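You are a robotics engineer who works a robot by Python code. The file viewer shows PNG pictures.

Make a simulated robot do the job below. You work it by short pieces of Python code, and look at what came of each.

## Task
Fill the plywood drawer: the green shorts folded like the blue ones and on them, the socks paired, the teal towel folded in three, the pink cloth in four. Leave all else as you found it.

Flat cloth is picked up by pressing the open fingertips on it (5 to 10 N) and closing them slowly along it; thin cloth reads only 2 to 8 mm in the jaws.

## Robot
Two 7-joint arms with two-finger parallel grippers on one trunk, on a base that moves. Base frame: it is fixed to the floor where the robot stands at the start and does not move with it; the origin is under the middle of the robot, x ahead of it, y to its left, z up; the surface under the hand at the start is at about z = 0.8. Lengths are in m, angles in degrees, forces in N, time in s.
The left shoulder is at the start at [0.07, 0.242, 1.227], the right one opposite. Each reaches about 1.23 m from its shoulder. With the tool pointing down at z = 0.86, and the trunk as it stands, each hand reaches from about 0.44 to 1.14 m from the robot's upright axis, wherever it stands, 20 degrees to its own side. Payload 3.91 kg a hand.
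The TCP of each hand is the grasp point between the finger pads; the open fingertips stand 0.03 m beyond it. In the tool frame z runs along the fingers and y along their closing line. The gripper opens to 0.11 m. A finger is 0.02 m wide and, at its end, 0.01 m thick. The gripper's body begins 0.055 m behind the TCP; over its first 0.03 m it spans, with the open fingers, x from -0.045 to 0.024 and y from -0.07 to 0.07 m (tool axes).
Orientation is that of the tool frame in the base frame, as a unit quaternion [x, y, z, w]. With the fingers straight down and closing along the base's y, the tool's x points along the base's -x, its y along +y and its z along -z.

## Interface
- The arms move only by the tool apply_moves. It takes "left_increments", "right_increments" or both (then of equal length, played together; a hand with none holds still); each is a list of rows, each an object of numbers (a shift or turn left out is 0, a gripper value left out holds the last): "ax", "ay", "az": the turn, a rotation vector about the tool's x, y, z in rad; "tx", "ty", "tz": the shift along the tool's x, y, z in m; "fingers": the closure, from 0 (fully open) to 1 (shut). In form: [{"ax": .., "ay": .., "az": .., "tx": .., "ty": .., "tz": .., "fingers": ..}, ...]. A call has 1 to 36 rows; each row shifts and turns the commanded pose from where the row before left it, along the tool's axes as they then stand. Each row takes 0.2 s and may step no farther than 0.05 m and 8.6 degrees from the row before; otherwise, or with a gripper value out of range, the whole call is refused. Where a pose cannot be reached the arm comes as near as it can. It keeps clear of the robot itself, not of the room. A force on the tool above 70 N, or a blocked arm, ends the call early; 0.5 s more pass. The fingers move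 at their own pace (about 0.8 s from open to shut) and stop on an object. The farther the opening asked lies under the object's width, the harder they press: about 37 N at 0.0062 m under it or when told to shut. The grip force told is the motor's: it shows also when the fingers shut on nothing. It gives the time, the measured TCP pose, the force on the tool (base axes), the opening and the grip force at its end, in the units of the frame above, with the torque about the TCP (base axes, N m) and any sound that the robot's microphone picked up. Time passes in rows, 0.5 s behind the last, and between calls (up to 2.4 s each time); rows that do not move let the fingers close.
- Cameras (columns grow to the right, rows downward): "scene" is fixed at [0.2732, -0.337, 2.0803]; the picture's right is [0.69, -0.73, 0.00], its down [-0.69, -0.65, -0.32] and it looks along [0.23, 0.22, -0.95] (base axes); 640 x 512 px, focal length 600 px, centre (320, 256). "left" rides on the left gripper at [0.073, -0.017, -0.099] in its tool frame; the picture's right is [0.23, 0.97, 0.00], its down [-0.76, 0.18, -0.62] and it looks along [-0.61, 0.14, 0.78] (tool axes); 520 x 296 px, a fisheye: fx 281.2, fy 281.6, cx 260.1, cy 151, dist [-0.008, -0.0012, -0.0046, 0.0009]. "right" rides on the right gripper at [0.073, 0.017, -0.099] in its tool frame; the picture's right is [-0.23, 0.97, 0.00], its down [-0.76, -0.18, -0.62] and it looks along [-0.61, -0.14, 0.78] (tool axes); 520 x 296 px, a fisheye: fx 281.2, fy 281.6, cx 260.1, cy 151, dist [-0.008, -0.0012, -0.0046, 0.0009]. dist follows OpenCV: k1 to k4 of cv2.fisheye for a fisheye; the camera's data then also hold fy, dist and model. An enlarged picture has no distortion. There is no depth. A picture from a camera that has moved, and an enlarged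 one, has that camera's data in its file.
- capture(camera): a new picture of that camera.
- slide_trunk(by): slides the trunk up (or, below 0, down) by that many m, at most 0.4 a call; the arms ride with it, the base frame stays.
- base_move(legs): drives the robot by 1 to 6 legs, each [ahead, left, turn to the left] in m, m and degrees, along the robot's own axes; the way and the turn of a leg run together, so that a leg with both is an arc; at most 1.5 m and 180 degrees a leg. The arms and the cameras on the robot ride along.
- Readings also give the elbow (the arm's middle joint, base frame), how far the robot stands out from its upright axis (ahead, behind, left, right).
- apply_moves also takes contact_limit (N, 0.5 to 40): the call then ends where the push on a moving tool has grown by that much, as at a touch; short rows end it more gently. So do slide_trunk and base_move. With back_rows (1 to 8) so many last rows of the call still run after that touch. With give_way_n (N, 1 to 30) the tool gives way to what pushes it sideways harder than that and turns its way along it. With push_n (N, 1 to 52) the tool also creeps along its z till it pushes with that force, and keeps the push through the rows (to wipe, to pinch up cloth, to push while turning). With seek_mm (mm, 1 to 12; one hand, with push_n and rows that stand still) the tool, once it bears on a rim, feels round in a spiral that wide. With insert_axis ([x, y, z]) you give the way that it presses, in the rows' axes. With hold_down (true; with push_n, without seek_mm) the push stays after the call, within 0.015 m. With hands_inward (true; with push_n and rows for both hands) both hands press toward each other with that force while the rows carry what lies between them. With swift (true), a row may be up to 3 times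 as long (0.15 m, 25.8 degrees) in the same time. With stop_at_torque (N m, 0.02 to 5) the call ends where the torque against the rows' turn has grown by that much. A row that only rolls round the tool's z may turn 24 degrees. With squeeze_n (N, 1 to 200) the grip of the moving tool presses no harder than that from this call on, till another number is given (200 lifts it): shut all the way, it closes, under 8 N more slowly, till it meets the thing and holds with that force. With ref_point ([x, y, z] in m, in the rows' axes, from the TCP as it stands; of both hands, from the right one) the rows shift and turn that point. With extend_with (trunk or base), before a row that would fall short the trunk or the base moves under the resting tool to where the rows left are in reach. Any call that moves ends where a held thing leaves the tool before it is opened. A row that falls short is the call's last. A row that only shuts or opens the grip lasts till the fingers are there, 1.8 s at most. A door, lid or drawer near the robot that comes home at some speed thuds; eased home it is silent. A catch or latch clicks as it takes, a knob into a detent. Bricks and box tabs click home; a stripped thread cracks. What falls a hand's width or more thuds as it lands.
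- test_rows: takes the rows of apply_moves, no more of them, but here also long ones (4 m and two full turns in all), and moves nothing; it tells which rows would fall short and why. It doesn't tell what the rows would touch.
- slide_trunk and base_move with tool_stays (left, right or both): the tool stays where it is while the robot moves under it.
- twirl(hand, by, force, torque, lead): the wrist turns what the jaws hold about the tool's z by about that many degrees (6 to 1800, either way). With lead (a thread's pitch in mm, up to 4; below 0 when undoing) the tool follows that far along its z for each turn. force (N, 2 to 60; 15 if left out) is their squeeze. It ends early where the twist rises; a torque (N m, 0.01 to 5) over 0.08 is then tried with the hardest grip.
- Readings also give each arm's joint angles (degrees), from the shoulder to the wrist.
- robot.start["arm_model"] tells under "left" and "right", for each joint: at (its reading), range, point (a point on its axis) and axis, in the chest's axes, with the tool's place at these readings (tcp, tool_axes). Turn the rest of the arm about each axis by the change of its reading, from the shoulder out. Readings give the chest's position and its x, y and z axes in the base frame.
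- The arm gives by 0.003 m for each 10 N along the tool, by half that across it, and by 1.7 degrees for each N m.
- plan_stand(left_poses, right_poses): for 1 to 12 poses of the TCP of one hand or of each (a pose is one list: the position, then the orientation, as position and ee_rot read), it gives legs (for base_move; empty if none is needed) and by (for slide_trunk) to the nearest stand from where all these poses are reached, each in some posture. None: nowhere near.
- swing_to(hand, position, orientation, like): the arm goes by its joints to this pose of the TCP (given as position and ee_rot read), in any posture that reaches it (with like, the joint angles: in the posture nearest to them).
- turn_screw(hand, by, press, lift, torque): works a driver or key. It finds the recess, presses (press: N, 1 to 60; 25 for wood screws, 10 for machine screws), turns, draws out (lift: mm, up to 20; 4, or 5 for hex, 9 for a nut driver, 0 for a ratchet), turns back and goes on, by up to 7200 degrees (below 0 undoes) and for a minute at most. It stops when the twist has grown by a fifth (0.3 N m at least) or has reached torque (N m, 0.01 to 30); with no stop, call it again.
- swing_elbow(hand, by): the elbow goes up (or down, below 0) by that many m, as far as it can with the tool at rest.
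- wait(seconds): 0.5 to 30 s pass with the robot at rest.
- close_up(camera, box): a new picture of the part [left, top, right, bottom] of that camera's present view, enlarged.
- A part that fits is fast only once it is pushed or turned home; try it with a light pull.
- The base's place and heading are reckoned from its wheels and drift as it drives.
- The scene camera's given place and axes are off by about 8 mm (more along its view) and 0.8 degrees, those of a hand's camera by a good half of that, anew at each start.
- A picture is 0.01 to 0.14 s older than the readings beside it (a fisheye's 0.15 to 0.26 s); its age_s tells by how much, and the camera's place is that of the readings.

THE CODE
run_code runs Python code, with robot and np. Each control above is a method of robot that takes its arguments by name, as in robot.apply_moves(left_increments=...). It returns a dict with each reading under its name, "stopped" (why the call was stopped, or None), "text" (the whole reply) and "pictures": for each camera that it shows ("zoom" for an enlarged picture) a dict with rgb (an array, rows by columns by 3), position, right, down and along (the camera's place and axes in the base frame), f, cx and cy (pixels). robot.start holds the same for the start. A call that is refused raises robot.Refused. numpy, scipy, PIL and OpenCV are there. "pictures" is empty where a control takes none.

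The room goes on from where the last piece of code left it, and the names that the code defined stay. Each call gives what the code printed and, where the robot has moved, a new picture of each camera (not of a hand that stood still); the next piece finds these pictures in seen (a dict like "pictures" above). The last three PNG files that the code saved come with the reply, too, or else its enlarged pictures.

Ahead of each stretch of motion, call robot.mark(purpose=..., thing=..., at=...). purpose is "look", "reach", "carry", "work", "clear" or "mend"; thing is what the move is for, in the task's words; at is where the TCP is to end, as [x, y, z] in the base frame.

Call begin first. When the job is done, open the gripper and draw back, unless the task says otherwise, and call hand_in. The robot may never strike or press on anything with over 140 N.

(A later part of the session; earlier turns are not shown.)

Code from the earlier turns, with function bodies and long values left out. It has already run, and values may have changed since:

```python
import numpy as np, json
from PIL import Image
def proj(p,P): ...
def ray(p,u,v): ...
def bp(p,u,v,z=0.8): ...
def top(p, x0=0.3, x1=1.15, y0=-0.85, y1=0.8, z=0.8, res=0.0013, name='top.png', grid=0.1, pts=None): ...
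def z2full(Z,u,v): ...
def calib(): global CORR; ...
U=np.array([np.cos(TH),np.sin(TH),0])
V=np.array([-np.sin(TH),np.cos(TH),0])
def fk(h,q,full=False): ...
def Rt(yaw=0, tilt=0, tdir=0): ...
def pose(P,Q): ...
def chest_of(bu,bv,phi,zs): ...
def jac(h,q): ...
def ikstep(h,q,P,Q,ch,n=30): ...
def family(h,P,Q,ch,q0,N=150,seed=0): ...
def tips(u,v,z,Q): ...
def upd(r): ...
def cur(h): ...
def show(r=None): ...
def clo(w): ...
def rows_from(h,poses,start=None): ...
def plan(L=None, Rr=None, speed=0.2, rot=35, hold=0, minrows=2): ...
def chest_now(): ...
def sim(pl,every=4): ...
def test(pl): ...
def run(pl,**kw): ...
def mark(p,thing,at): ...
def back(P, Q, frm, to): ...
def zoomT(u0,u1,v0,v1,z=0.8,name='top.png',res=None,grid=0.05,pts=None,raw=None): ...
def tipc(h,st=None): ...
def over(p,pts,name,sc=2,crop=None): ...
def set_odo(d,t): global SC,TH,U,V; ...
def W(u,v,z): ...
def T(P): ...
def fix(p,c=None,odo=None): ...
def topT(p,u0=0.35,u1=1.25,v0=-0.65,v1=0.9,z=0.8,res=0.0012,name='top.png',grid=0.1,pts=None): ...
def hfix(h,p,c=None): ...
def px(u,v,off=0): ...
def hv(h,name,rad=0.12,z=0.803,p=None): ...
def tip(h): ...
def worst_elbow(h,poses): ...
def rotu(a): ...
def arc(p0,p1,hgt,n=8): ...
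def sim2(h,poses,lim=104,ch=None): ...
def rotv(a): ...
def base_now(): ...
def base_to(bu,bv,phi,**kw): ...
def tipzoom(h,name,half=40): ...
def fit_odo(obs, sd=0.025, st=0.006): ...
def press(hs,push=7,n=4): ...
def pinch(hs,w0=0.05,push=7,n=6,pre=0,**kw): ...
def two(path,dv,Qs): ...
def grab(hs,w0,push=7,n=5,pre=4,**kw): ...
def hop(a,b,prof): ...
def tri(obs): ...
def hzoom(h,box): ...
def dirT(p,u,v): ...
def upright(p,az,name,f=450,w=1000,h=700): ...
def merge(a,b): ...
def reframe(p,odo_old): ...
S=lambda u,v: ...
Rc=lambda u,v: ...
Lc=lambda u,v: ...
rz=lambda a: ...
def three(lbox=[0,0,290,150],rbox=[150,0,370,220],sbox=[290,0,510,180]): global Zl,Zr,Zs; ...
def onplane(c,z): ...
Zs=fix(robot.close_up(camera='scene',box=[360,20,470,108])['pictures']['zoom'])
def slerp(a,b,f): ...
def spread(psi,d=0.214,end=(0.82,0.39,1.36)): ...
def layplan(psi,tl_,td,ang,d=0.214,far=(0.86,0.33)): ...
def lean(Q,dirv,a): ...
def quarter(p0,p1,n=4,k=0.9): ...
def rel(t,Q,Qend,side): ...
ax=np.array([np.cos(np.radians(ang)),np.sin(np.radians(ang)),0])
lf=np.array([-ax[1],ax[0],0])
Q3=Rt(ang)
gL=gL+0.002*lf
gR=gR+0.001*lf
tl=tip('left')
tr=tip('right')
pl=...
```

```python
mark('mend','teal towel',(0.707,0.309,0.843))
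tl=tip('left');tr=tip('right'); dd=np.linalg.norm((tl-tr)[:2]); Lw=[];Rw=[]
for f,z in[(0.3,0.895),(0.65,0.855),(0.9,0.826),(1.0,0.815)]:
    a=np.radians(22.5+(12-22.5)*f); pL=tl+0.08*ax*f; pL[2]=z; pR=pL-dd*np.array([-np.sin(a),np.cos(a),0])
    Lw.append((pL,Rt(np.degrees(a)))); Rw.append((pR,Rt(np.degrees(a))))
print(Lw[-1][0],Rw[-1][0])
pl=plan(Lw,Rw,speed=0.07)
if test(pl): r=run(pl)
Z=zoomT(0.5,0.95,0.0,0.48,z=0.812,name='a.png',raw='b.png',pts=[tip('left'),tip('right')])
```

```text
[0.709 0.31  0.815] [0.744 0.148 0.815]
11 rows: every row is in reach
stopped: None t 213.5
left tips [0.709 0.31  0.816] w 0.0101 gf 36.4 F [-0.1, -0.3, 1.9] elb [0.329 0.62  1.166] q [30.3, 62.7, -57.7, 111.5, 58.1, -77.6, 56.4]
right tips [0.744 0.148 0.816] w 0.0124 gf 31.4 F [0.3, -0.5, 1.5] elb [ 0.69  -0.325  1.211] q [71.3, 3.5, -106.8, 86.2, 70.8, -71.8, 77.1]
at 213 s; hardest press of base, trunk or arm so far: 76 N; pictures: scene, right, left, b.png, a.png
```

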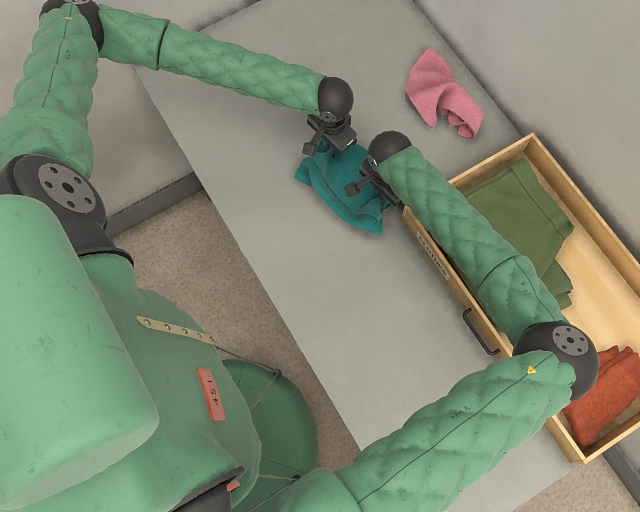

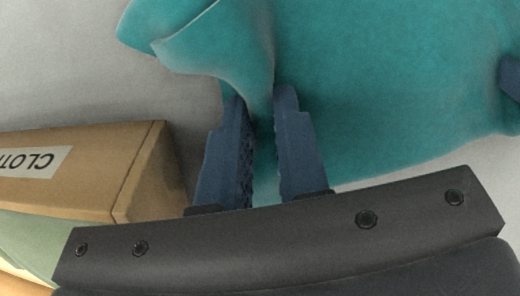

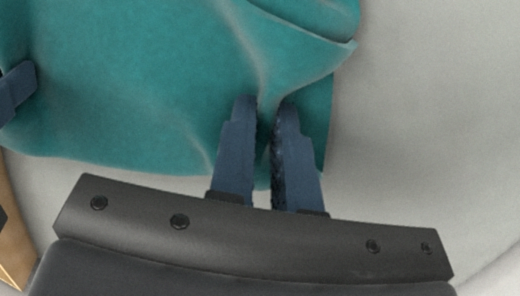

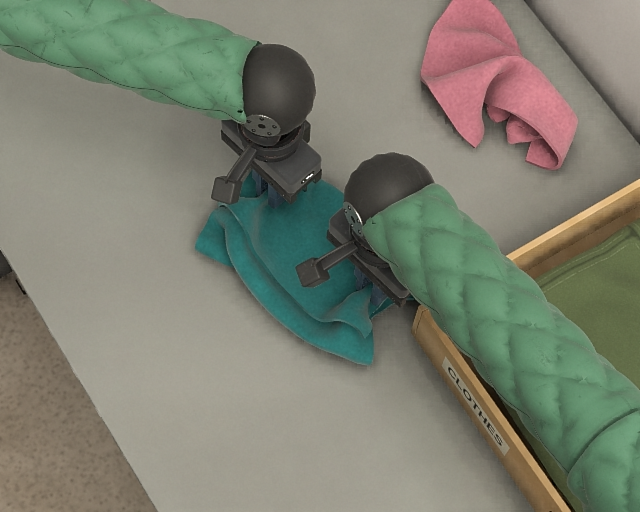

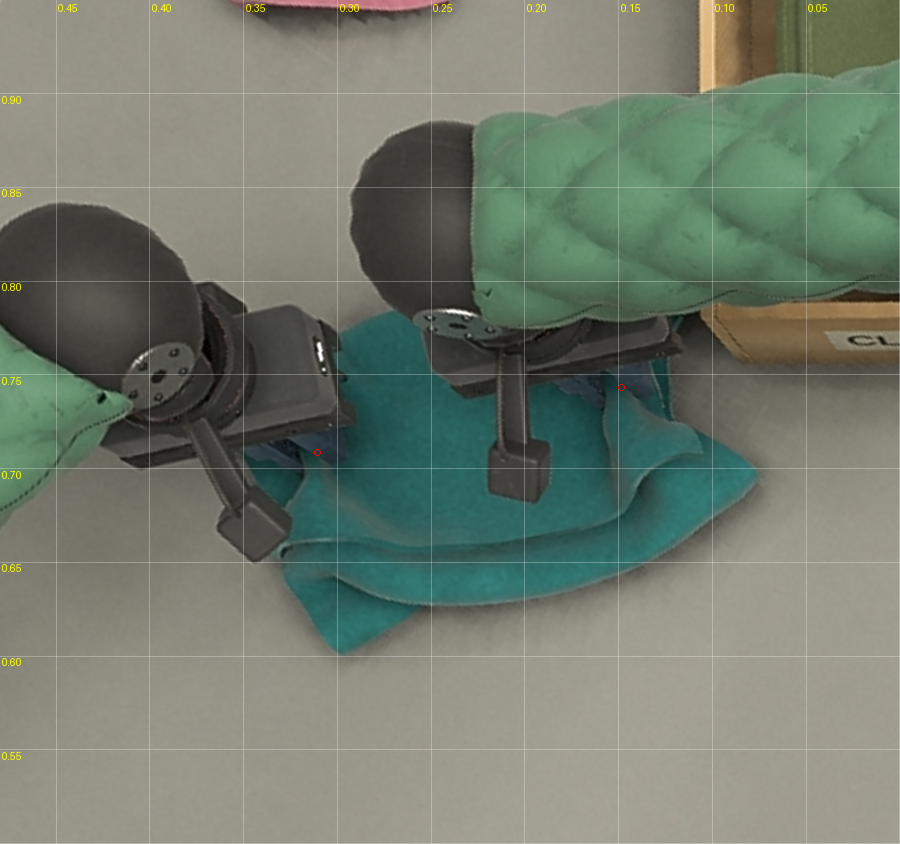

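```python
a=np.radians(12); ax=np.array([np.cos(a),np.sin(a),0]); lf=np.array([-ax[1],ax[0],0]); Q3=Rt(12); tl=tip('left')
pl=plan([(tl+0.008*lf,Q3,0.028),(tl+0.022*lf,Q3,0.056),(tl+0.03*lf+[0,0,0.02],Q3,0.056),(tl+0.06*lf+[0,0,0.055],Rt(-50),0.056)],None,speed=0.05,rot=38)
els,qs,es=sim2('left',pl['left'],110); print(els[:,1].max())
r=run(pl)
Z=zoomT(0.55,0.9,0.05,0.43,z=0.812,name='a.png',raw='b.png',pts=[tip('left'),tip('right')])
Zl=hzoom('left',[60,0,400,200]); Image.fromarray((255*(Zl['rgb']/255.)**0.7).astype(np.uint8)).resize((1040,1040),Image.LANCZOS).save('c.png')
```

```text
0.6574653690538456
stopped: None t 216.8
left tips [0.698 0.369 0.87 ] w 0.0562 gf 0.1 F [0.2, -0.1, 0.6] elb [0.305 0.655 1.234] q [34.6, 70.9, -59.9, 114.3, 64.5, -75.8, -8.3]
right tips [0.744 0.148 0.816] w 0.0124 gf 31.7 F [-0.1, -0.6, 1.4] elb [ 0.69  -0.325  1.21 ] q [71.3, 3.5, -106.8, 86.2, 70.8, -71.7, 77.1]
at 217 s; hardest press of base, trunk or arm so far: 76 N; pictures: scene, left, b.png, a.png, c.png
```

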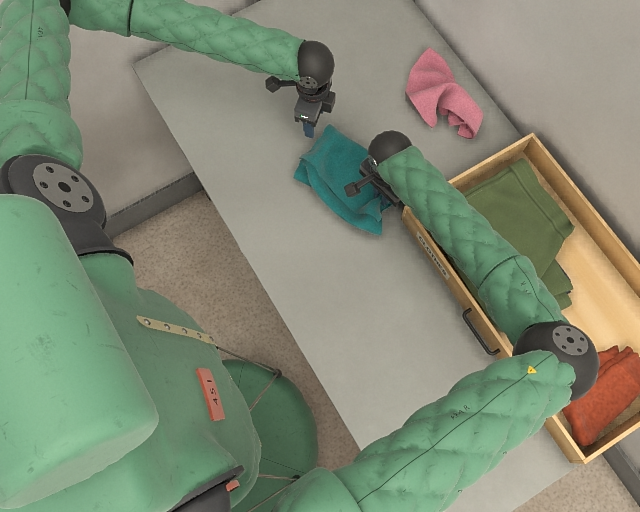

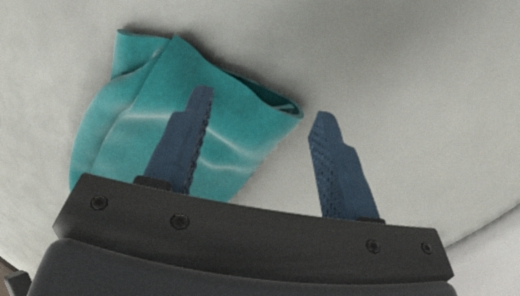

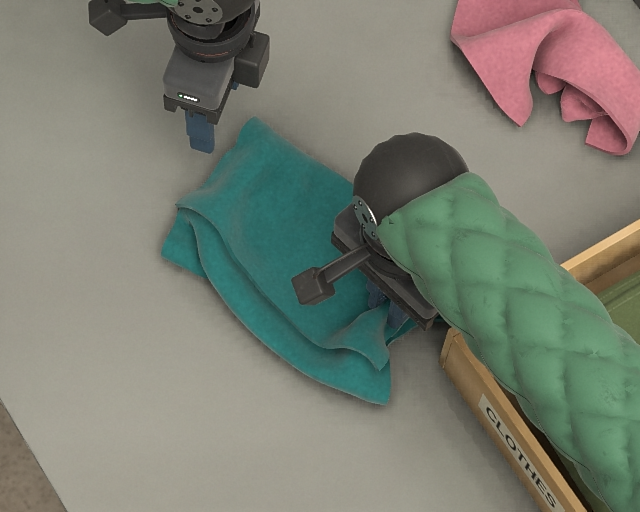

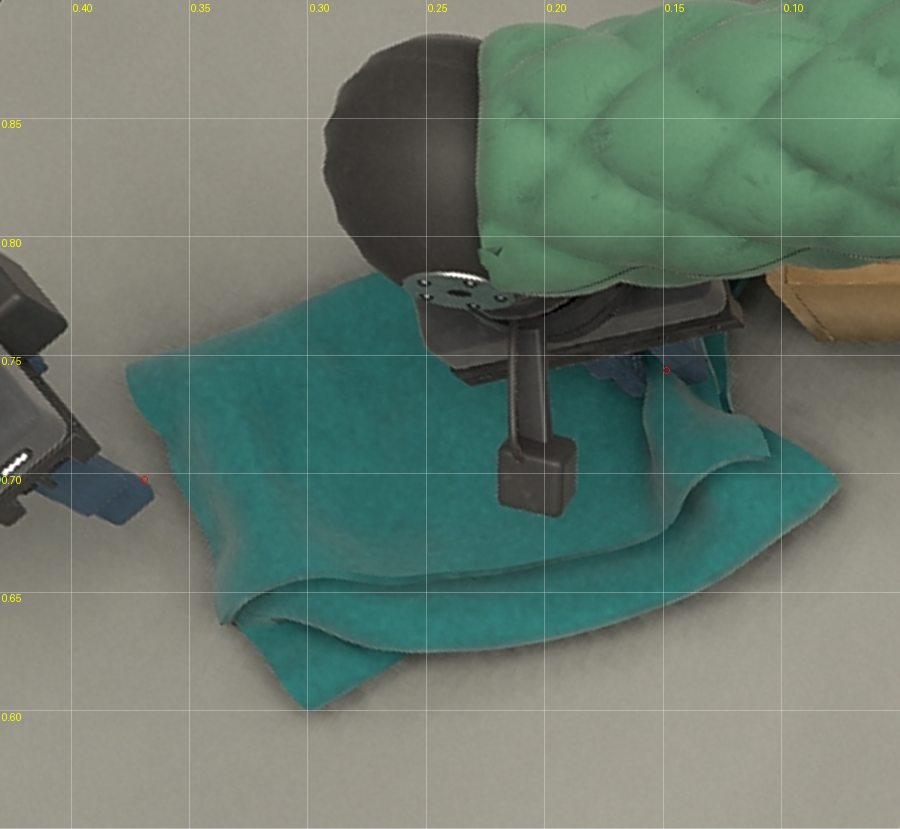

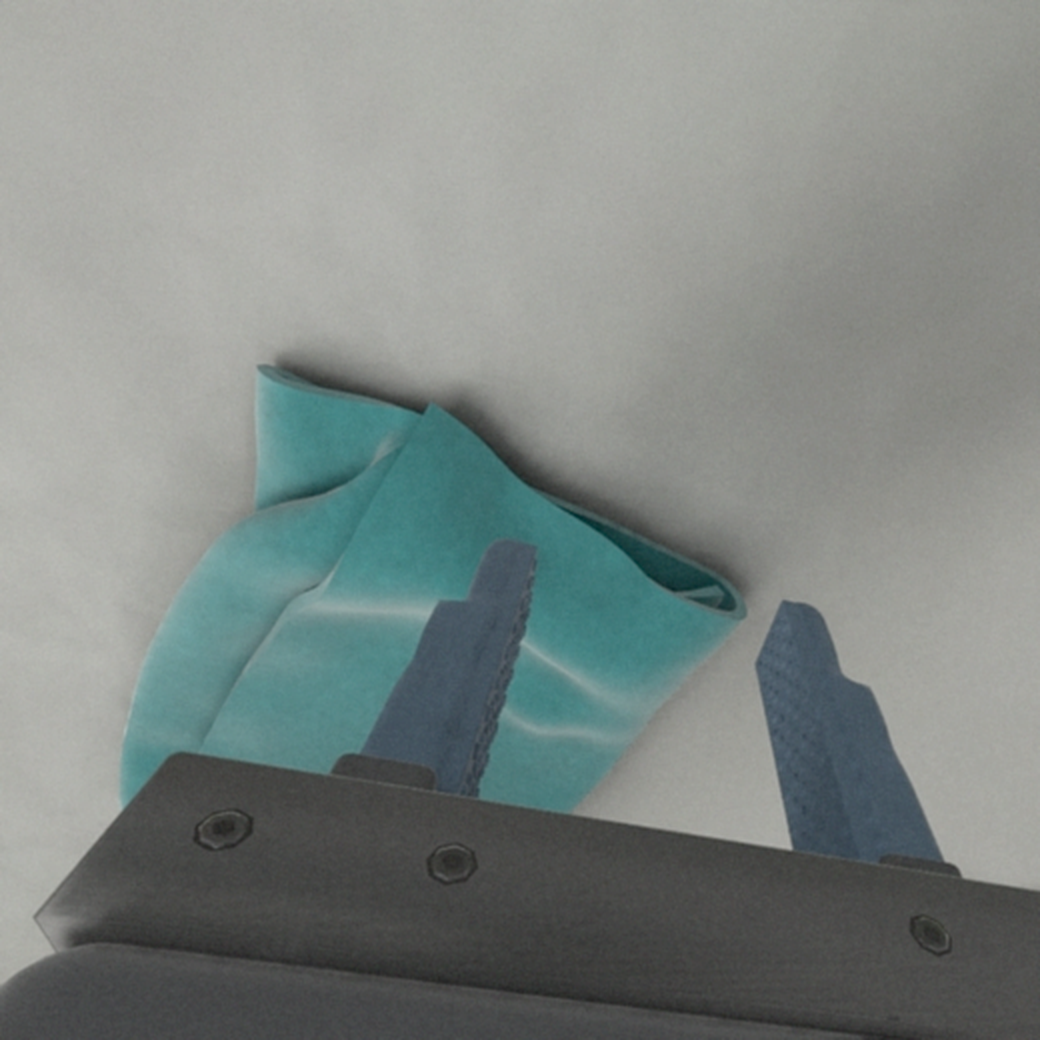

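```python
mark('carry','teal towel',(0.89,-0.16,0.87))
tr=tip('right')
plR=plan(None,[(tr+0.012*lf+[0,0,0.07],Q3),(tr+0.045*lf+[0.005,0,0.2],lean(Rt(8),lf,10)),((0.79,0.15,1.125),Rt(3,14,80))],speed=0.13)
plL=plan([((0.80,0.45,0.94),Rt(-35),0.06),((0.93,0.47,0.96),Rt(-20),0.06)],None,speed=0.14)
pl=merge(plR,plL)
els,qs,es=sim2('left',pl['left'],110); print(els[:,1].max())
if els[:,1].max()<0.705 and test(pl): r=run(pl); r=upd(robot.wait(seconds=1))
three(lbox=[20,0,420,220],rbox=[60,0,460,200],sbox=[300,20,520,200])
```

```text
0.6598786997466322
14 rows: every row is in reach
stopped: None t 220.8
left tips [0.931 0.469 0.96 ] w 0.0601 gf 0.1 F [0.1, -0.1, 0.7] elb [0.436 0.592 1.212] q [51.2, 57.0, -54.2, 82.5, 70.0, -88.7, -1.5]
right tips [0.791 0.147 1.124] w 0.0122 gf 31.3 F [-0.3, -0.9, -1.3] elb [ 0.713 -0.41   1.338] q [83.8, 12.6, -88.5, 100.2, 81.8, -76.7, 85.2]
at 223 s; hardest press of base, trunk or arm so far: 76 N; pictures: scene, right, left, a.png, b.png, c.png
```

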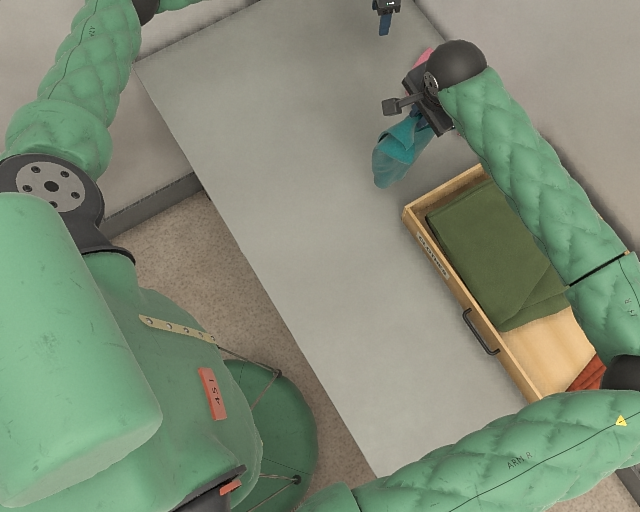

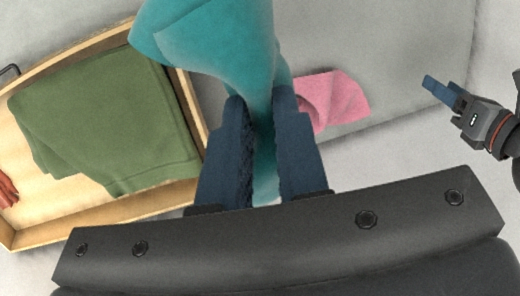

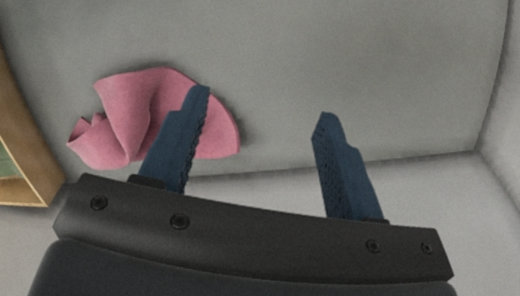

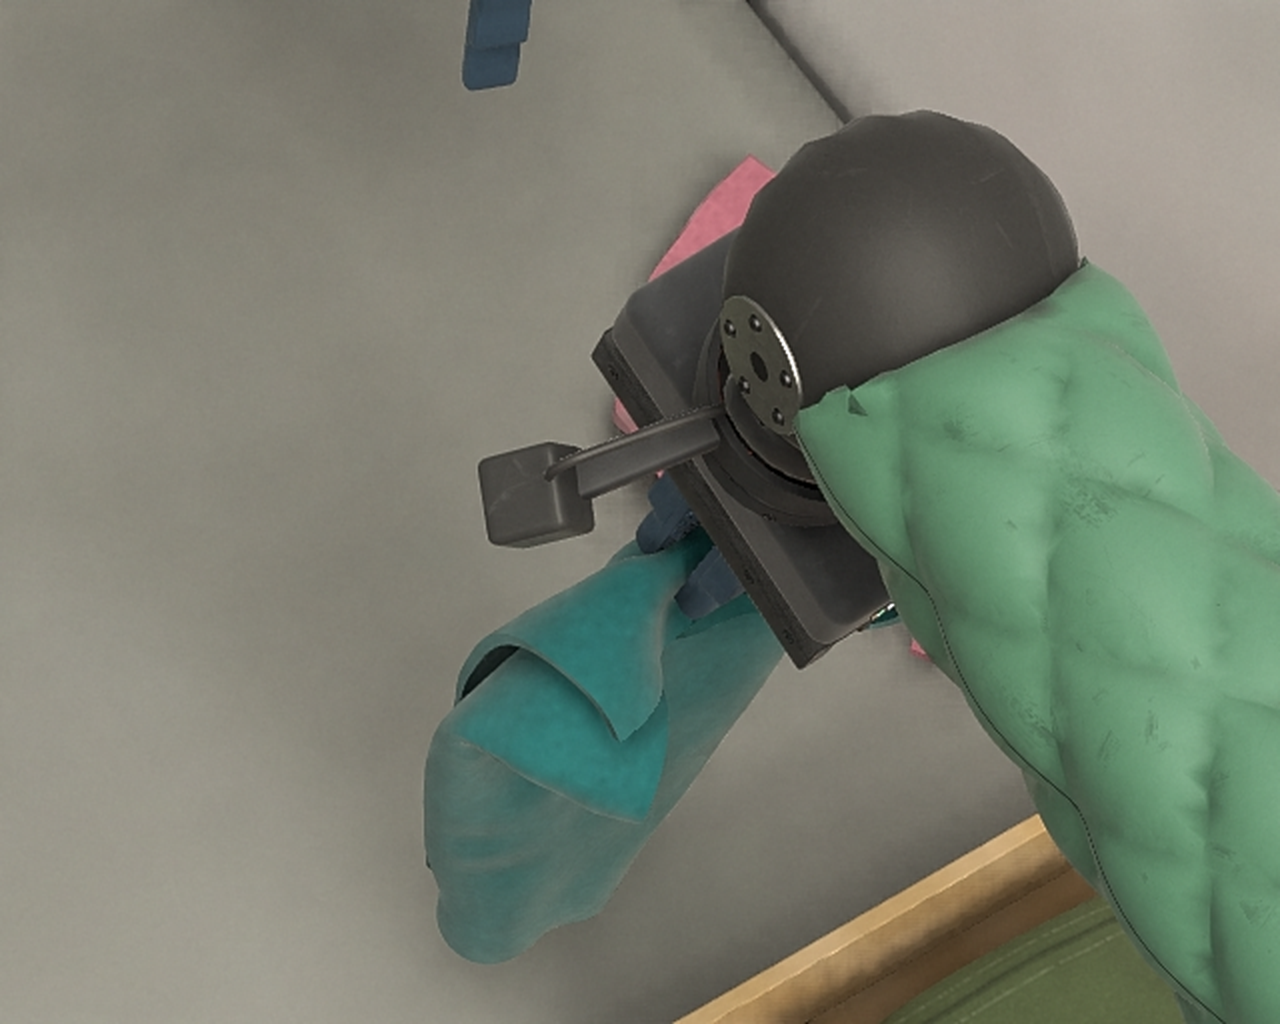

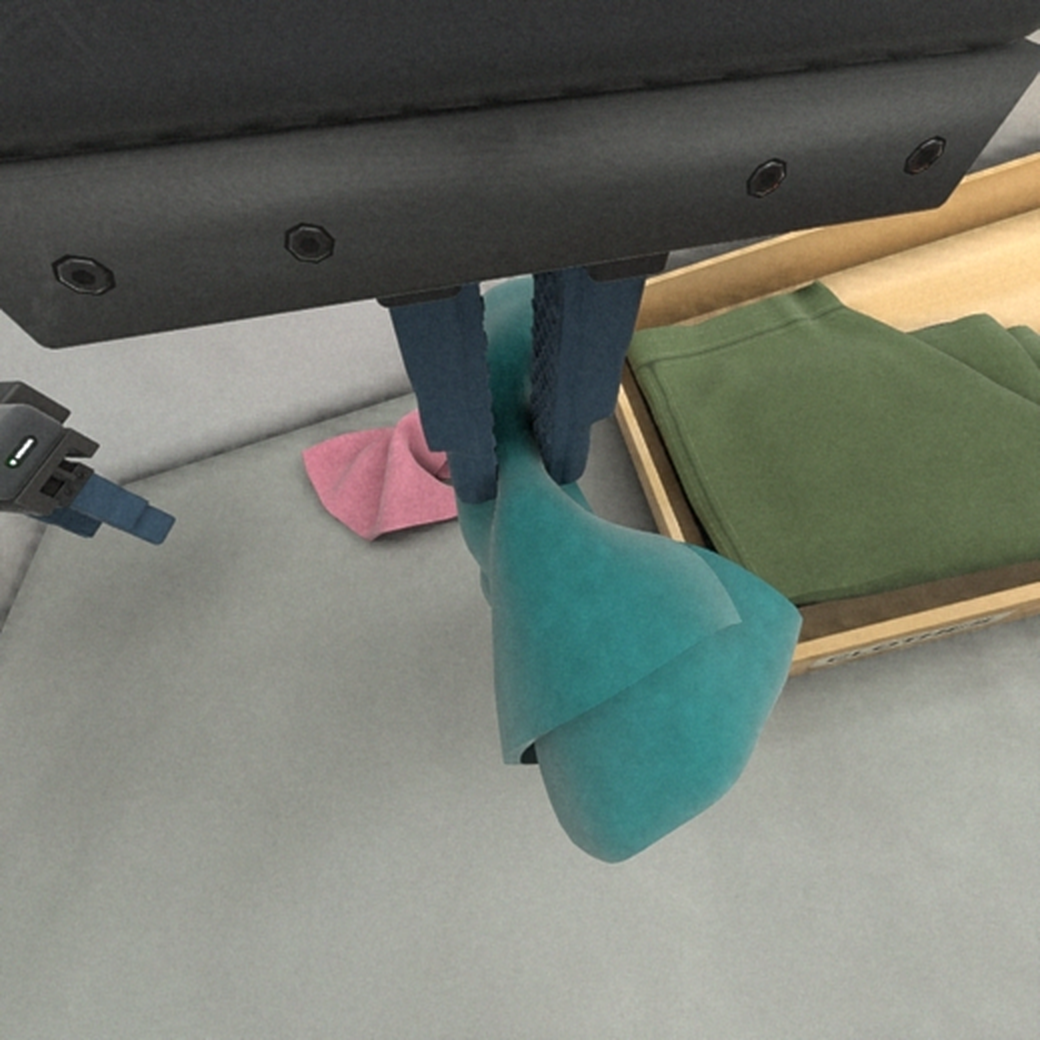

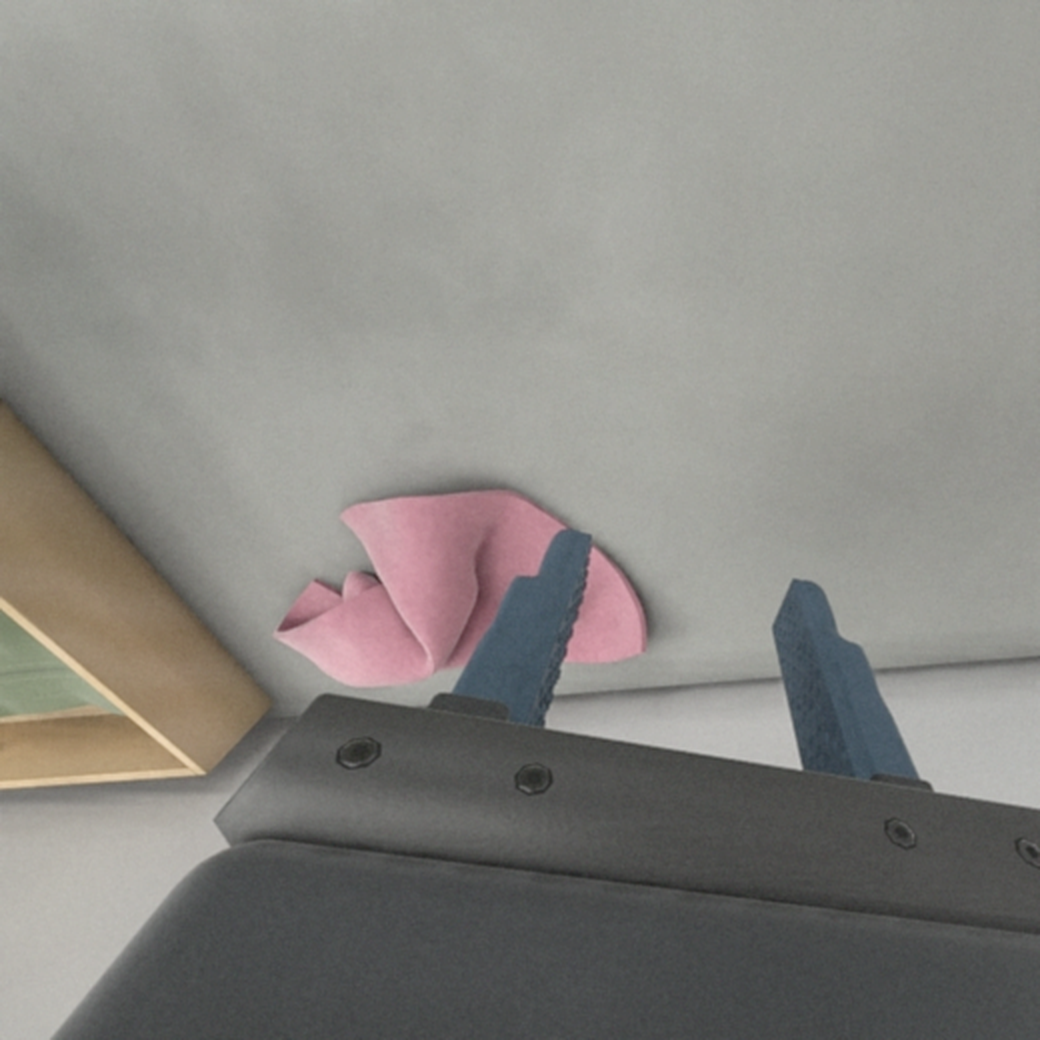

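```python
Q0=lambda t:Rt(0,t,90)
pl=plan(None,[((0.86,0.10,1.14),Q0(14)),((0.895,0.062,1.11),Q0(14)),((0.895,0.052,1.06),Q0(14)),((0.895,0.01,1.02),Q0(16)),((0.895,-0.08,0.935),Q0(20)),((0.895,-0.145,0.878),Q0(16)),((0.895,-0.178,0.852),Q0(8))],speed=0.12)
els,qs,es=sim2('right',pl['right'],110); print(els[::5],els[-1])
if test(pl): r=run(pl)
Z=zoomT(0.72,1.15,-0.33,0.14,z=0.84,name='a.png',raw='b.png',pts=[tip('right')])
```

```text
[[ 0.716 -0.406  1.337]
 [ 0.707 -0.447  1.334]
 [ 0.686 -0.492  1.283]
 [ 0.644 -0.564  1.24 ]
 [ 0.618 -0.599  1.224]] [ 0.621 -0.597  1.227]
23 rows: every row is in reach
stopped: None t 229.0
left tips [0.93  0.469 0.961] w 0.0601 gf 0.0 F [0.2, -0.1, 0.5] elb [0.435 0.593 1.211] q [51.2, 57.1, -54.1, 82.4, 70.1, -88.7, -1.7]
right tips [ 0.897 -0.177  0.852] w 0.0119 gf 30.1 F [-0.3, 0.3, 1.0] elb [ 0.62  -0.605  1.232] q [70.3, 34.5, -96.2, 90.8, 76.7, -66.1, 58.6]
at 229 s; hardest press of base, trunk or arm so far: 76 N; pictures: scene, right, b.png, a.png
```

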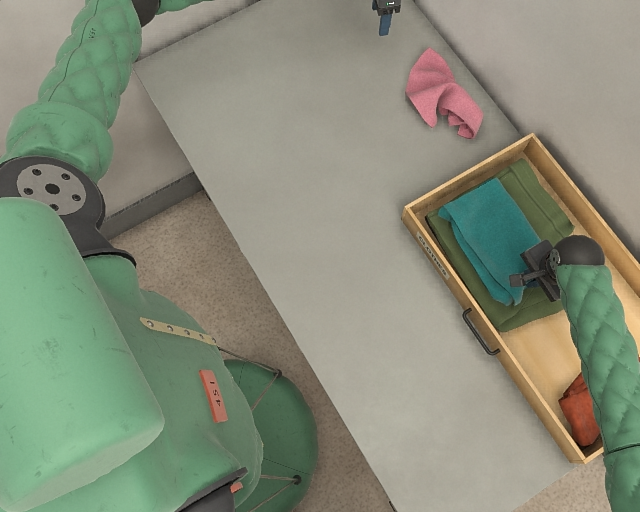

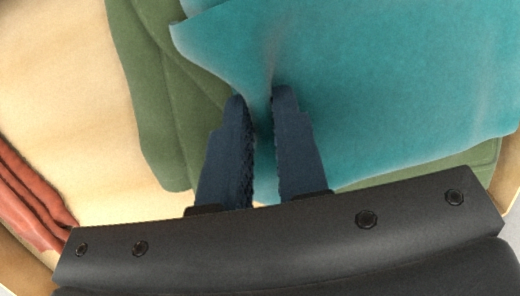

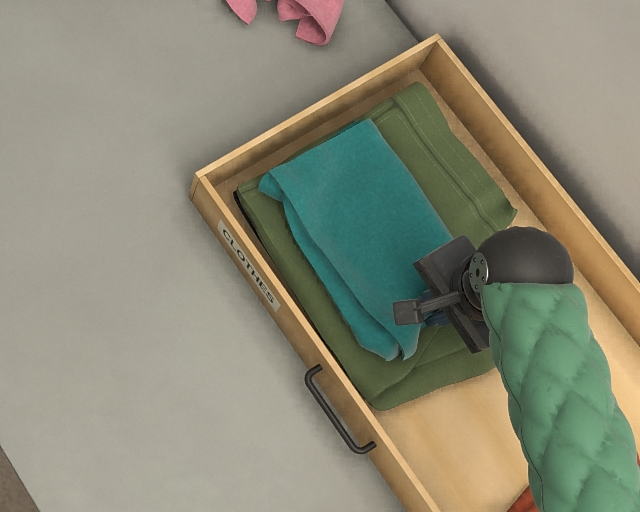

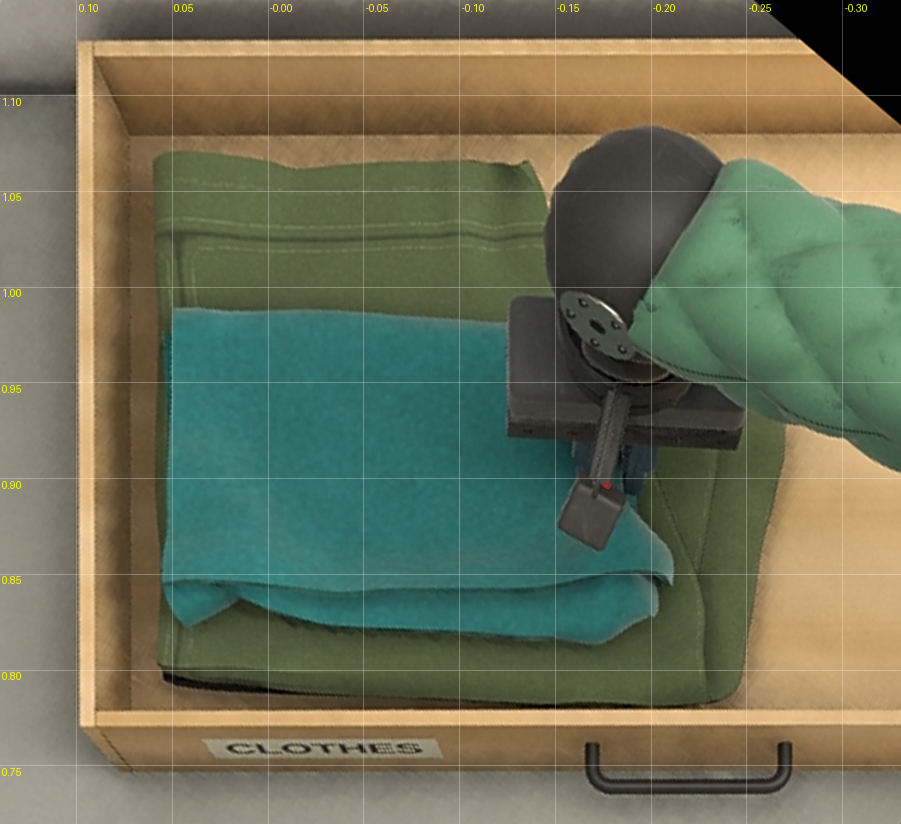

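```python
mark('clear','teal towel',(0.86,-0.23,0.97))
tr=tip('right')
pl=plan(None,[(tr+[0,-0.006,-0.003],Q0(3),0.026),(tr+[0,-0.016,-0.005],Q0(0),0.045),(tr+[0,-0.028,-0.005],Q0(0),0.06),(tr+[0,-0.042,0.0],Q0(0),0.06),(tr+[0,-0.05,0.03],Q0(0),0.06),(tr+[-0.03,-0.055,0.085],Rt(55),0.06)],speed=0.05,rot=38)
r=run(pl)
Z=zoomT(0.72,1.15,-0.33,0.14,z=0.845,name='a.png',raw='b.png',pts=[tip('right')])
Zr=hzoom('right',[100,0,460,200]); Image.fromarray(Zr['rgb']).resize((1040,1040),Image.LANCZOS).save('c.png')
```

```text
stopped: None t 232.6
left tips [0.93  0.469 0.961] w 0.0601 gf 0.2 F [0.3, 0.1, 0.5] elb [0.435 0.593 1.211] q [51.2, 57.1, -54.1, 82.3, 70.1, -88.7, -1.8]
right tips [ 0.866 -0.233  0.936] w 0.0596 gf 0.1 F [0.0, -0.6, -0.2] elb [ 0.611 -0.649  1.308] q [79.6, 40.1, -101.3, 101.2, 77.7, -73.5, 9.1]
at 233 s; hardest press of base, trunk or arm so far: 76 N; pictures: scene, right, b.png, a.png, c.png
```

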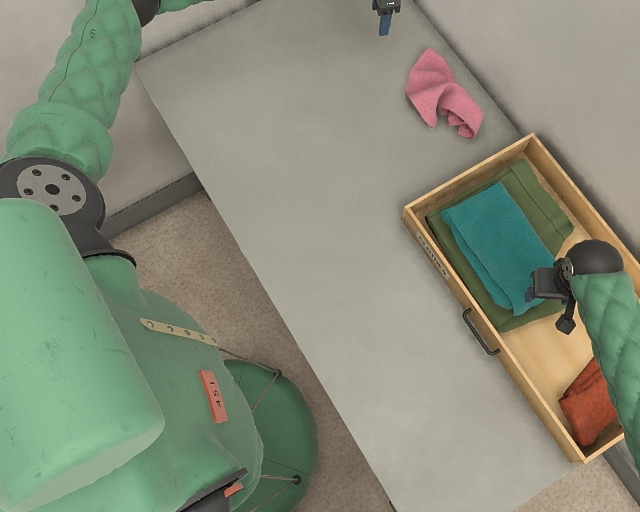

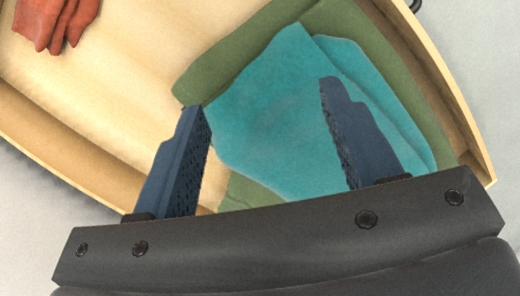

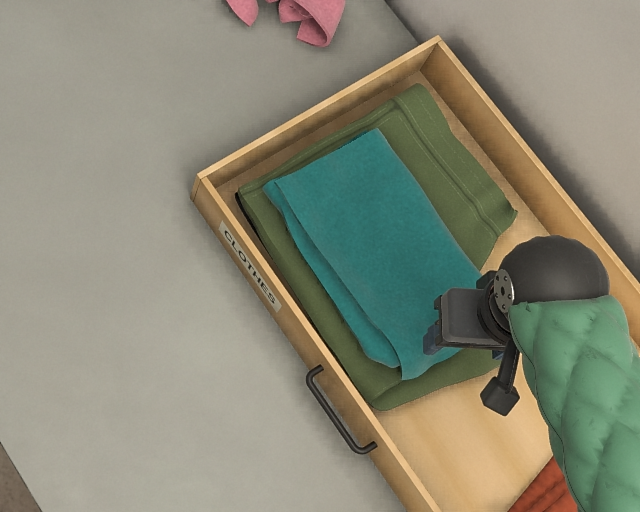

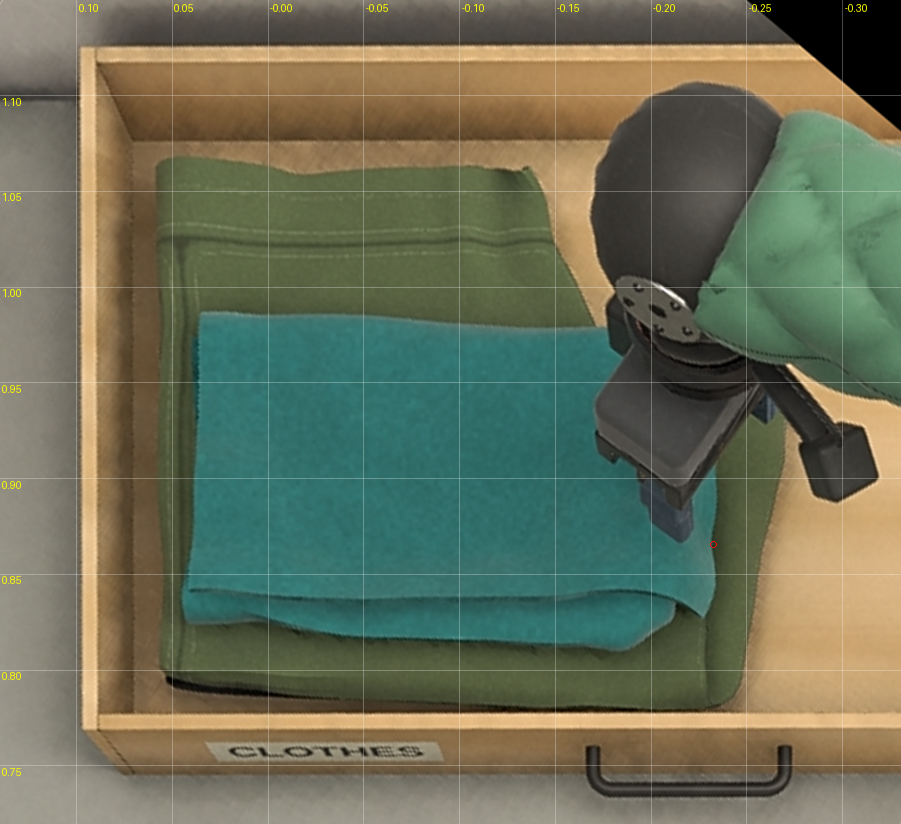

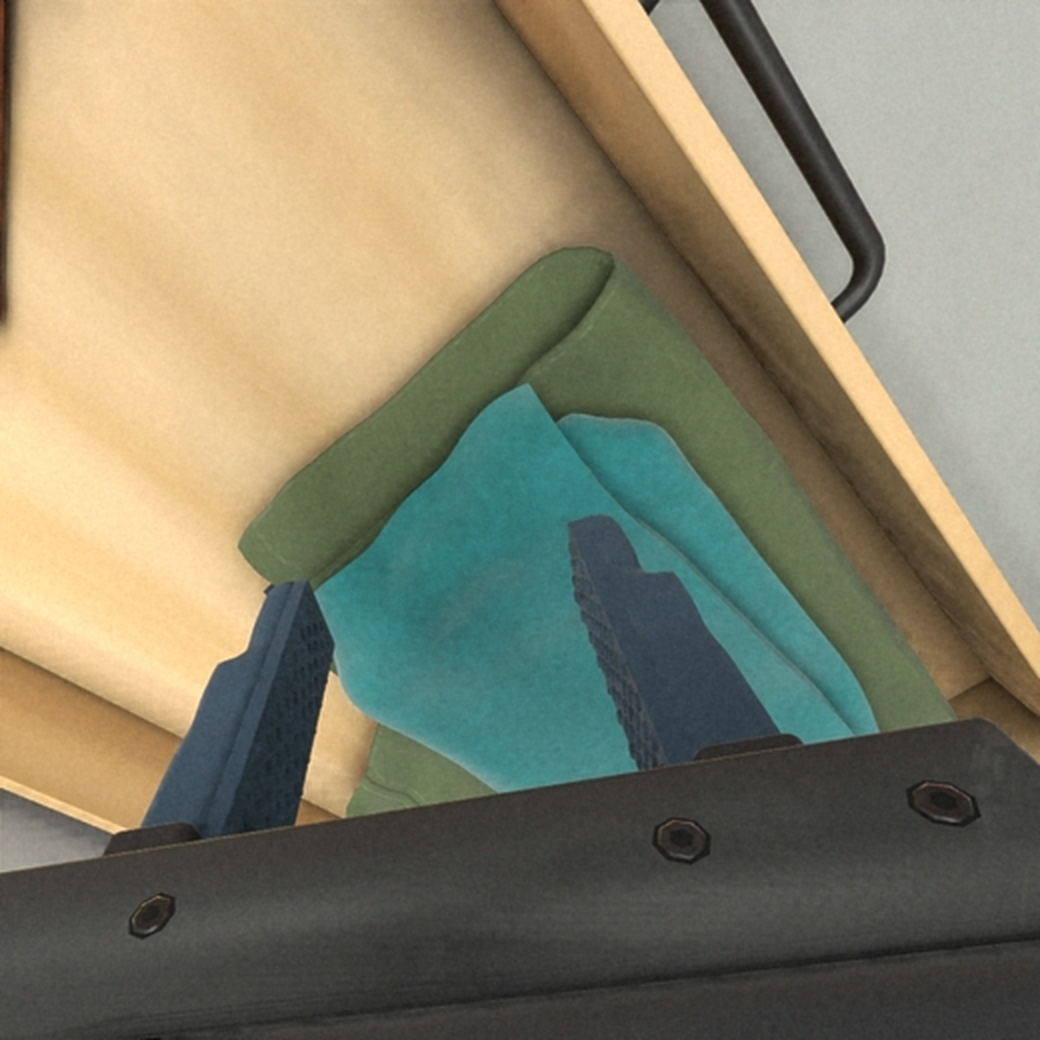

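```python
Zs=fix(robot.close_up(camera='scene',box=[392,40,502,148])['pictures']['zoom']); Image.fromarray(Zs['rgb']).resize((1280,1024),Image.LANCZOS).save('a.png')
Zl=hzoom('left',[55,40,255,190]); Image.fromarray(Zl['rgb']).resize((1040,1040),Image.LANCZOS).save('b.png')
topT(Zs,0.9,1.15,0.12,0.48,z=0.805,res=0.0004,name='c.png',grid=0.05)
```

```text
at 233 s; hardest press of base, trunk or arm so far: 76 N; pictures: a.png, b.png, c.png
```

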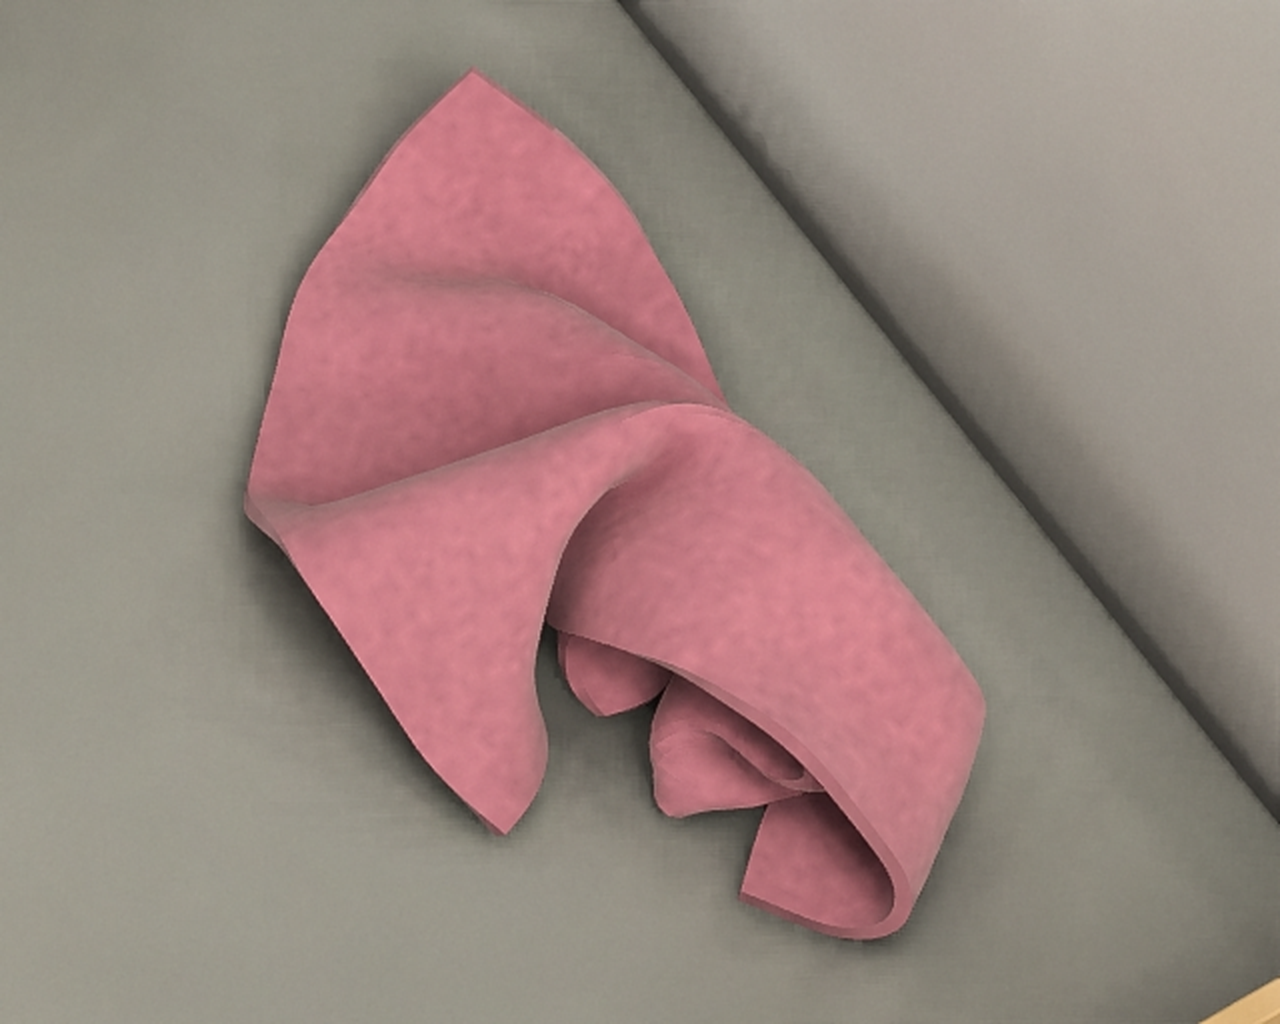

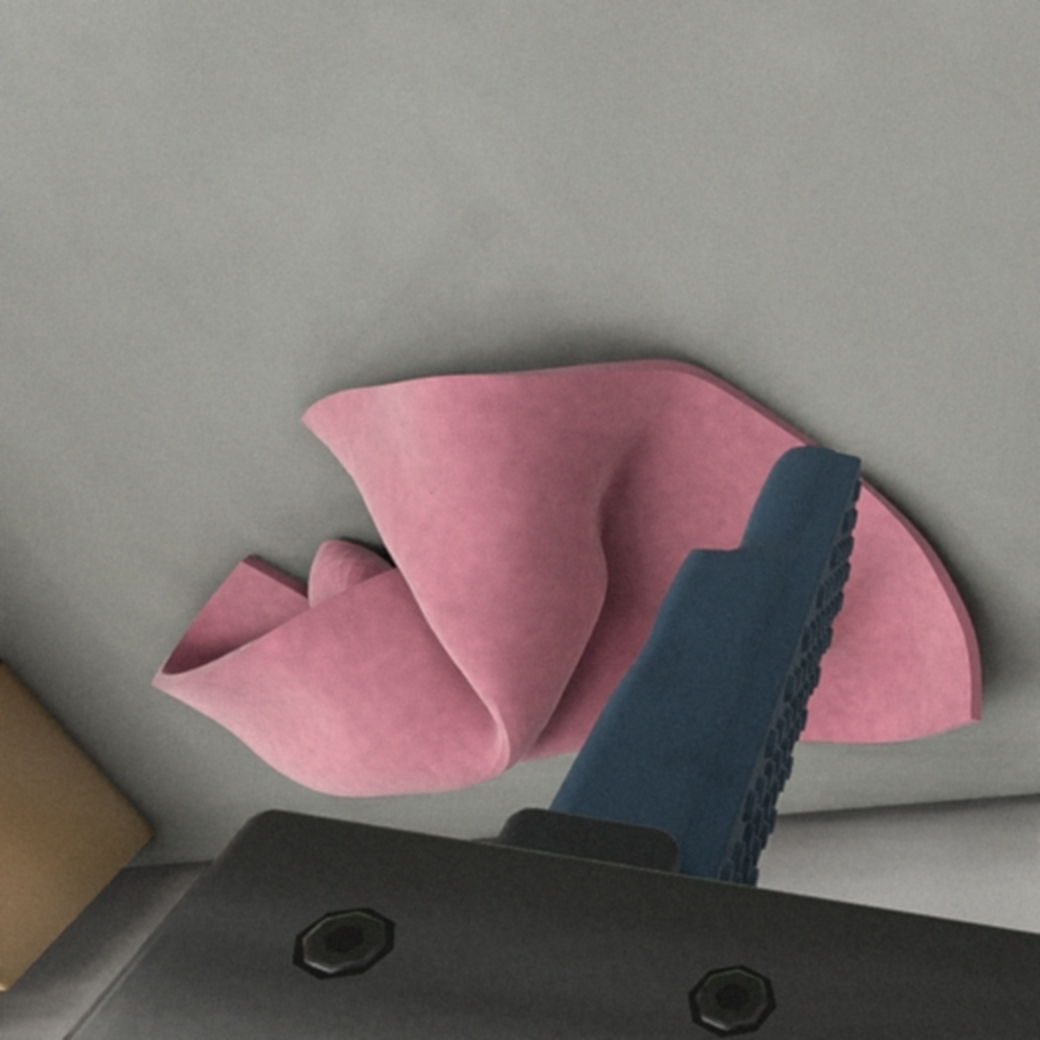

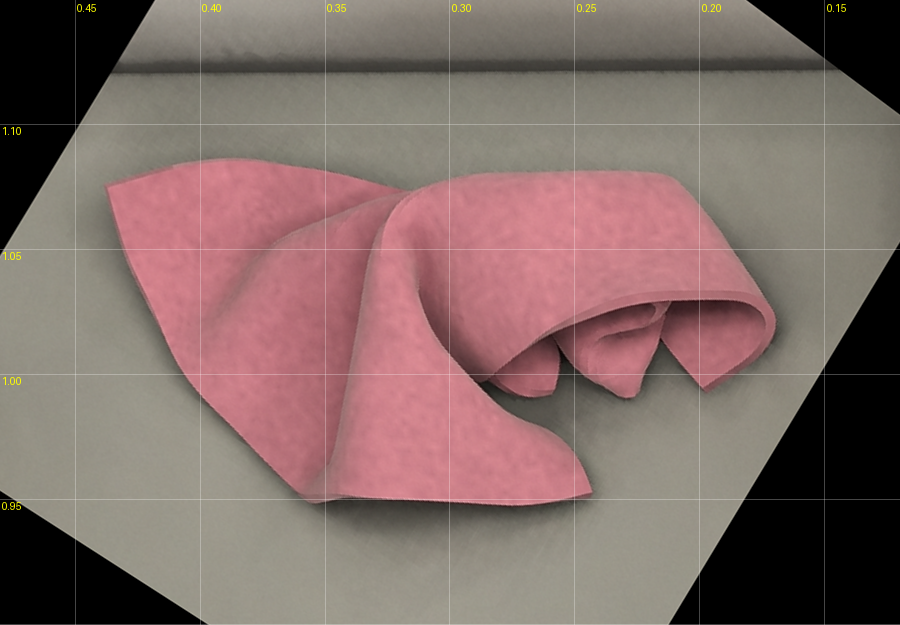

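```python
for nm,a,b in[('P1',(472,70),(976,718)),('P2',(503,833),(303,415)),('P3',(742,892),(247,558)),('kink',(248,500),(665,362)),('loop',(885,930),(155,683)),('ridge',(700,408),(505,765))]:
    print(nm,tri([S(*a),Lc(*b)]))
# heights along the P2 edge: intersect left-camera rays with the vertical plane through the scene rays' edge
for b in[(350,388),(430,376),(520,373),(600,364)]:
    best=None
    for t in np.linspace(0,1,60):
        pts=np.array([(503,833),(420,755),(350,645),(290,555),(248,500)]); i=min(3,int(t*4)); a=pts[i]+(pts[i+1]-pts[i])*(t*4-i)
        X,e=tri([S(*a),Lc(*b)])
        if best is None or e[0]<best[1]: best=(X,e[0])
    print(b,best)
for b in[(345,465),(390,560)]:
    best=None
    for t in np.linspace(0,1,60):
        pts=np.array([(503,833),(545,770),(535,690),(550,600),(600,495)]); i=min(3,int(t*4)); a=pts[i]+(pts[i+1]-pts[i])*(t*4-i)
        X,e=tri([S(*a),Lc(*b)])
        if best is None or e[0]<best[1]: best=(X,e[0])
    print('other',b,best)
```

```text
P1 (array([1.061, 0.425, 0.828]), [0.0016, 0.0016])
P2 (array([0.954, 0.247, 0.797]), [0.0022, 0.0022])
P3 (array([0.997, 0.202, 0.795]), [0.0025, 0.0025])
kink (array([0.949, 0.358, 0.806]), [0.0021, 0.0021])
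loop (array([1.019, 0.169, 0.816]), [0.0043, 0.0043])
ridge (array([1.036, 0.296, 0.859]), [0.0006, 0.0006])
(350, 388) (array([0.929, 0.305, 0.852]), 0.0)
(430, 376) (array([0.927, 0.328, 0.858]), 0.0)
(520, 373) (array([0.933, 0.34 , 0.843]), 0.0002)
(600, 364) (array([0.941, 0.349, 0.824]), 0.0015)
other (345, 465) (array([0.968, 0.252, 0.798]), 0.0003)
other (390, 560) (array([0.982, 0.276, 0.832]), 0.0001)
at 233 s; hardest press of base, trunk or arm so far: 76 N; pictures: none, as the robot has not moved
```

```python
d1=np.array([np.cos(np.radians(-76)),np.sin(np.radians(-76)),0]); QP1=Rt(14,45,-76)
n1=np.array([d1[1],-d1[0],0]); print(n1)
P1=np.array([1.061,0.425,0.828]); g1=P1+0.028*d1+0.016*n1; g1[2]=0.824
QP2=Rt(75,32,75); z2=QP2.apply([0,0,1]); z2=np.array([z2@U,z2@V,z2[2]]); g2=np.array([0.958,0.271,0.808])
print(g1)
mark('reach','pink cloth',g1+[-0.005,0.02,0.021])
pl=plan([((0.99,0.49,0.90),Rt(0,28,-76),0.04),(g1-0.06*d1+[0,0,0.012],QP1,0.04)],[((0.89,0.05,0.95),Rt(68,20,75),0.048),(g2-0.06*z2,QP2,0.048)],speed=0.17)
els,qs,es=sim2('left',pl['left'],110); print(els[:,1].max(),qs[-1])
if els[:,1].max()<0.705 and test(pl): r=run(pl)
Zl2=hzoom('left',[130,0,390,200]); over(Zl2,[W(*P1),W(*g1)],'a.png',2)
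Zr2=hzoom('right',[130,0,390,200]); over(Zr2,[W(0.953,0.246,0.801),W(*g2)],'b.png',2)
```

```text
[-0.97  -0.242  0.   ]
[1.052 0.394 0.824]
0.5867988136277562 [ 50.536  36.396 -38.804  32.811  98.853 -80.401  -9.492]
16 rows: every row is in reach
stopped: None t 236.8
left tips [1.038 0.453 0.835] w 0.0401 gf 0.0 F [-0.9, 1.1, -0.9] elb [0.518 0.475 1.125] q [48.2, 38.6, -38.1, 38.9, 99.1, -79.5, -6.7]
right tips [0.952 0.241 0.858] w 0.0475 gf 0.0 F [-0.3, -1.2, -0.7] elb [ 0.677 -0.302  1.181] q [67.0, 1.1, -93.0, 63.3, 76.8, -45.0, -12.6]
at 237 s; hardest press of base, trunk or arm so far: 76 N; pictures: scene, right, left, a.png, b.png
```

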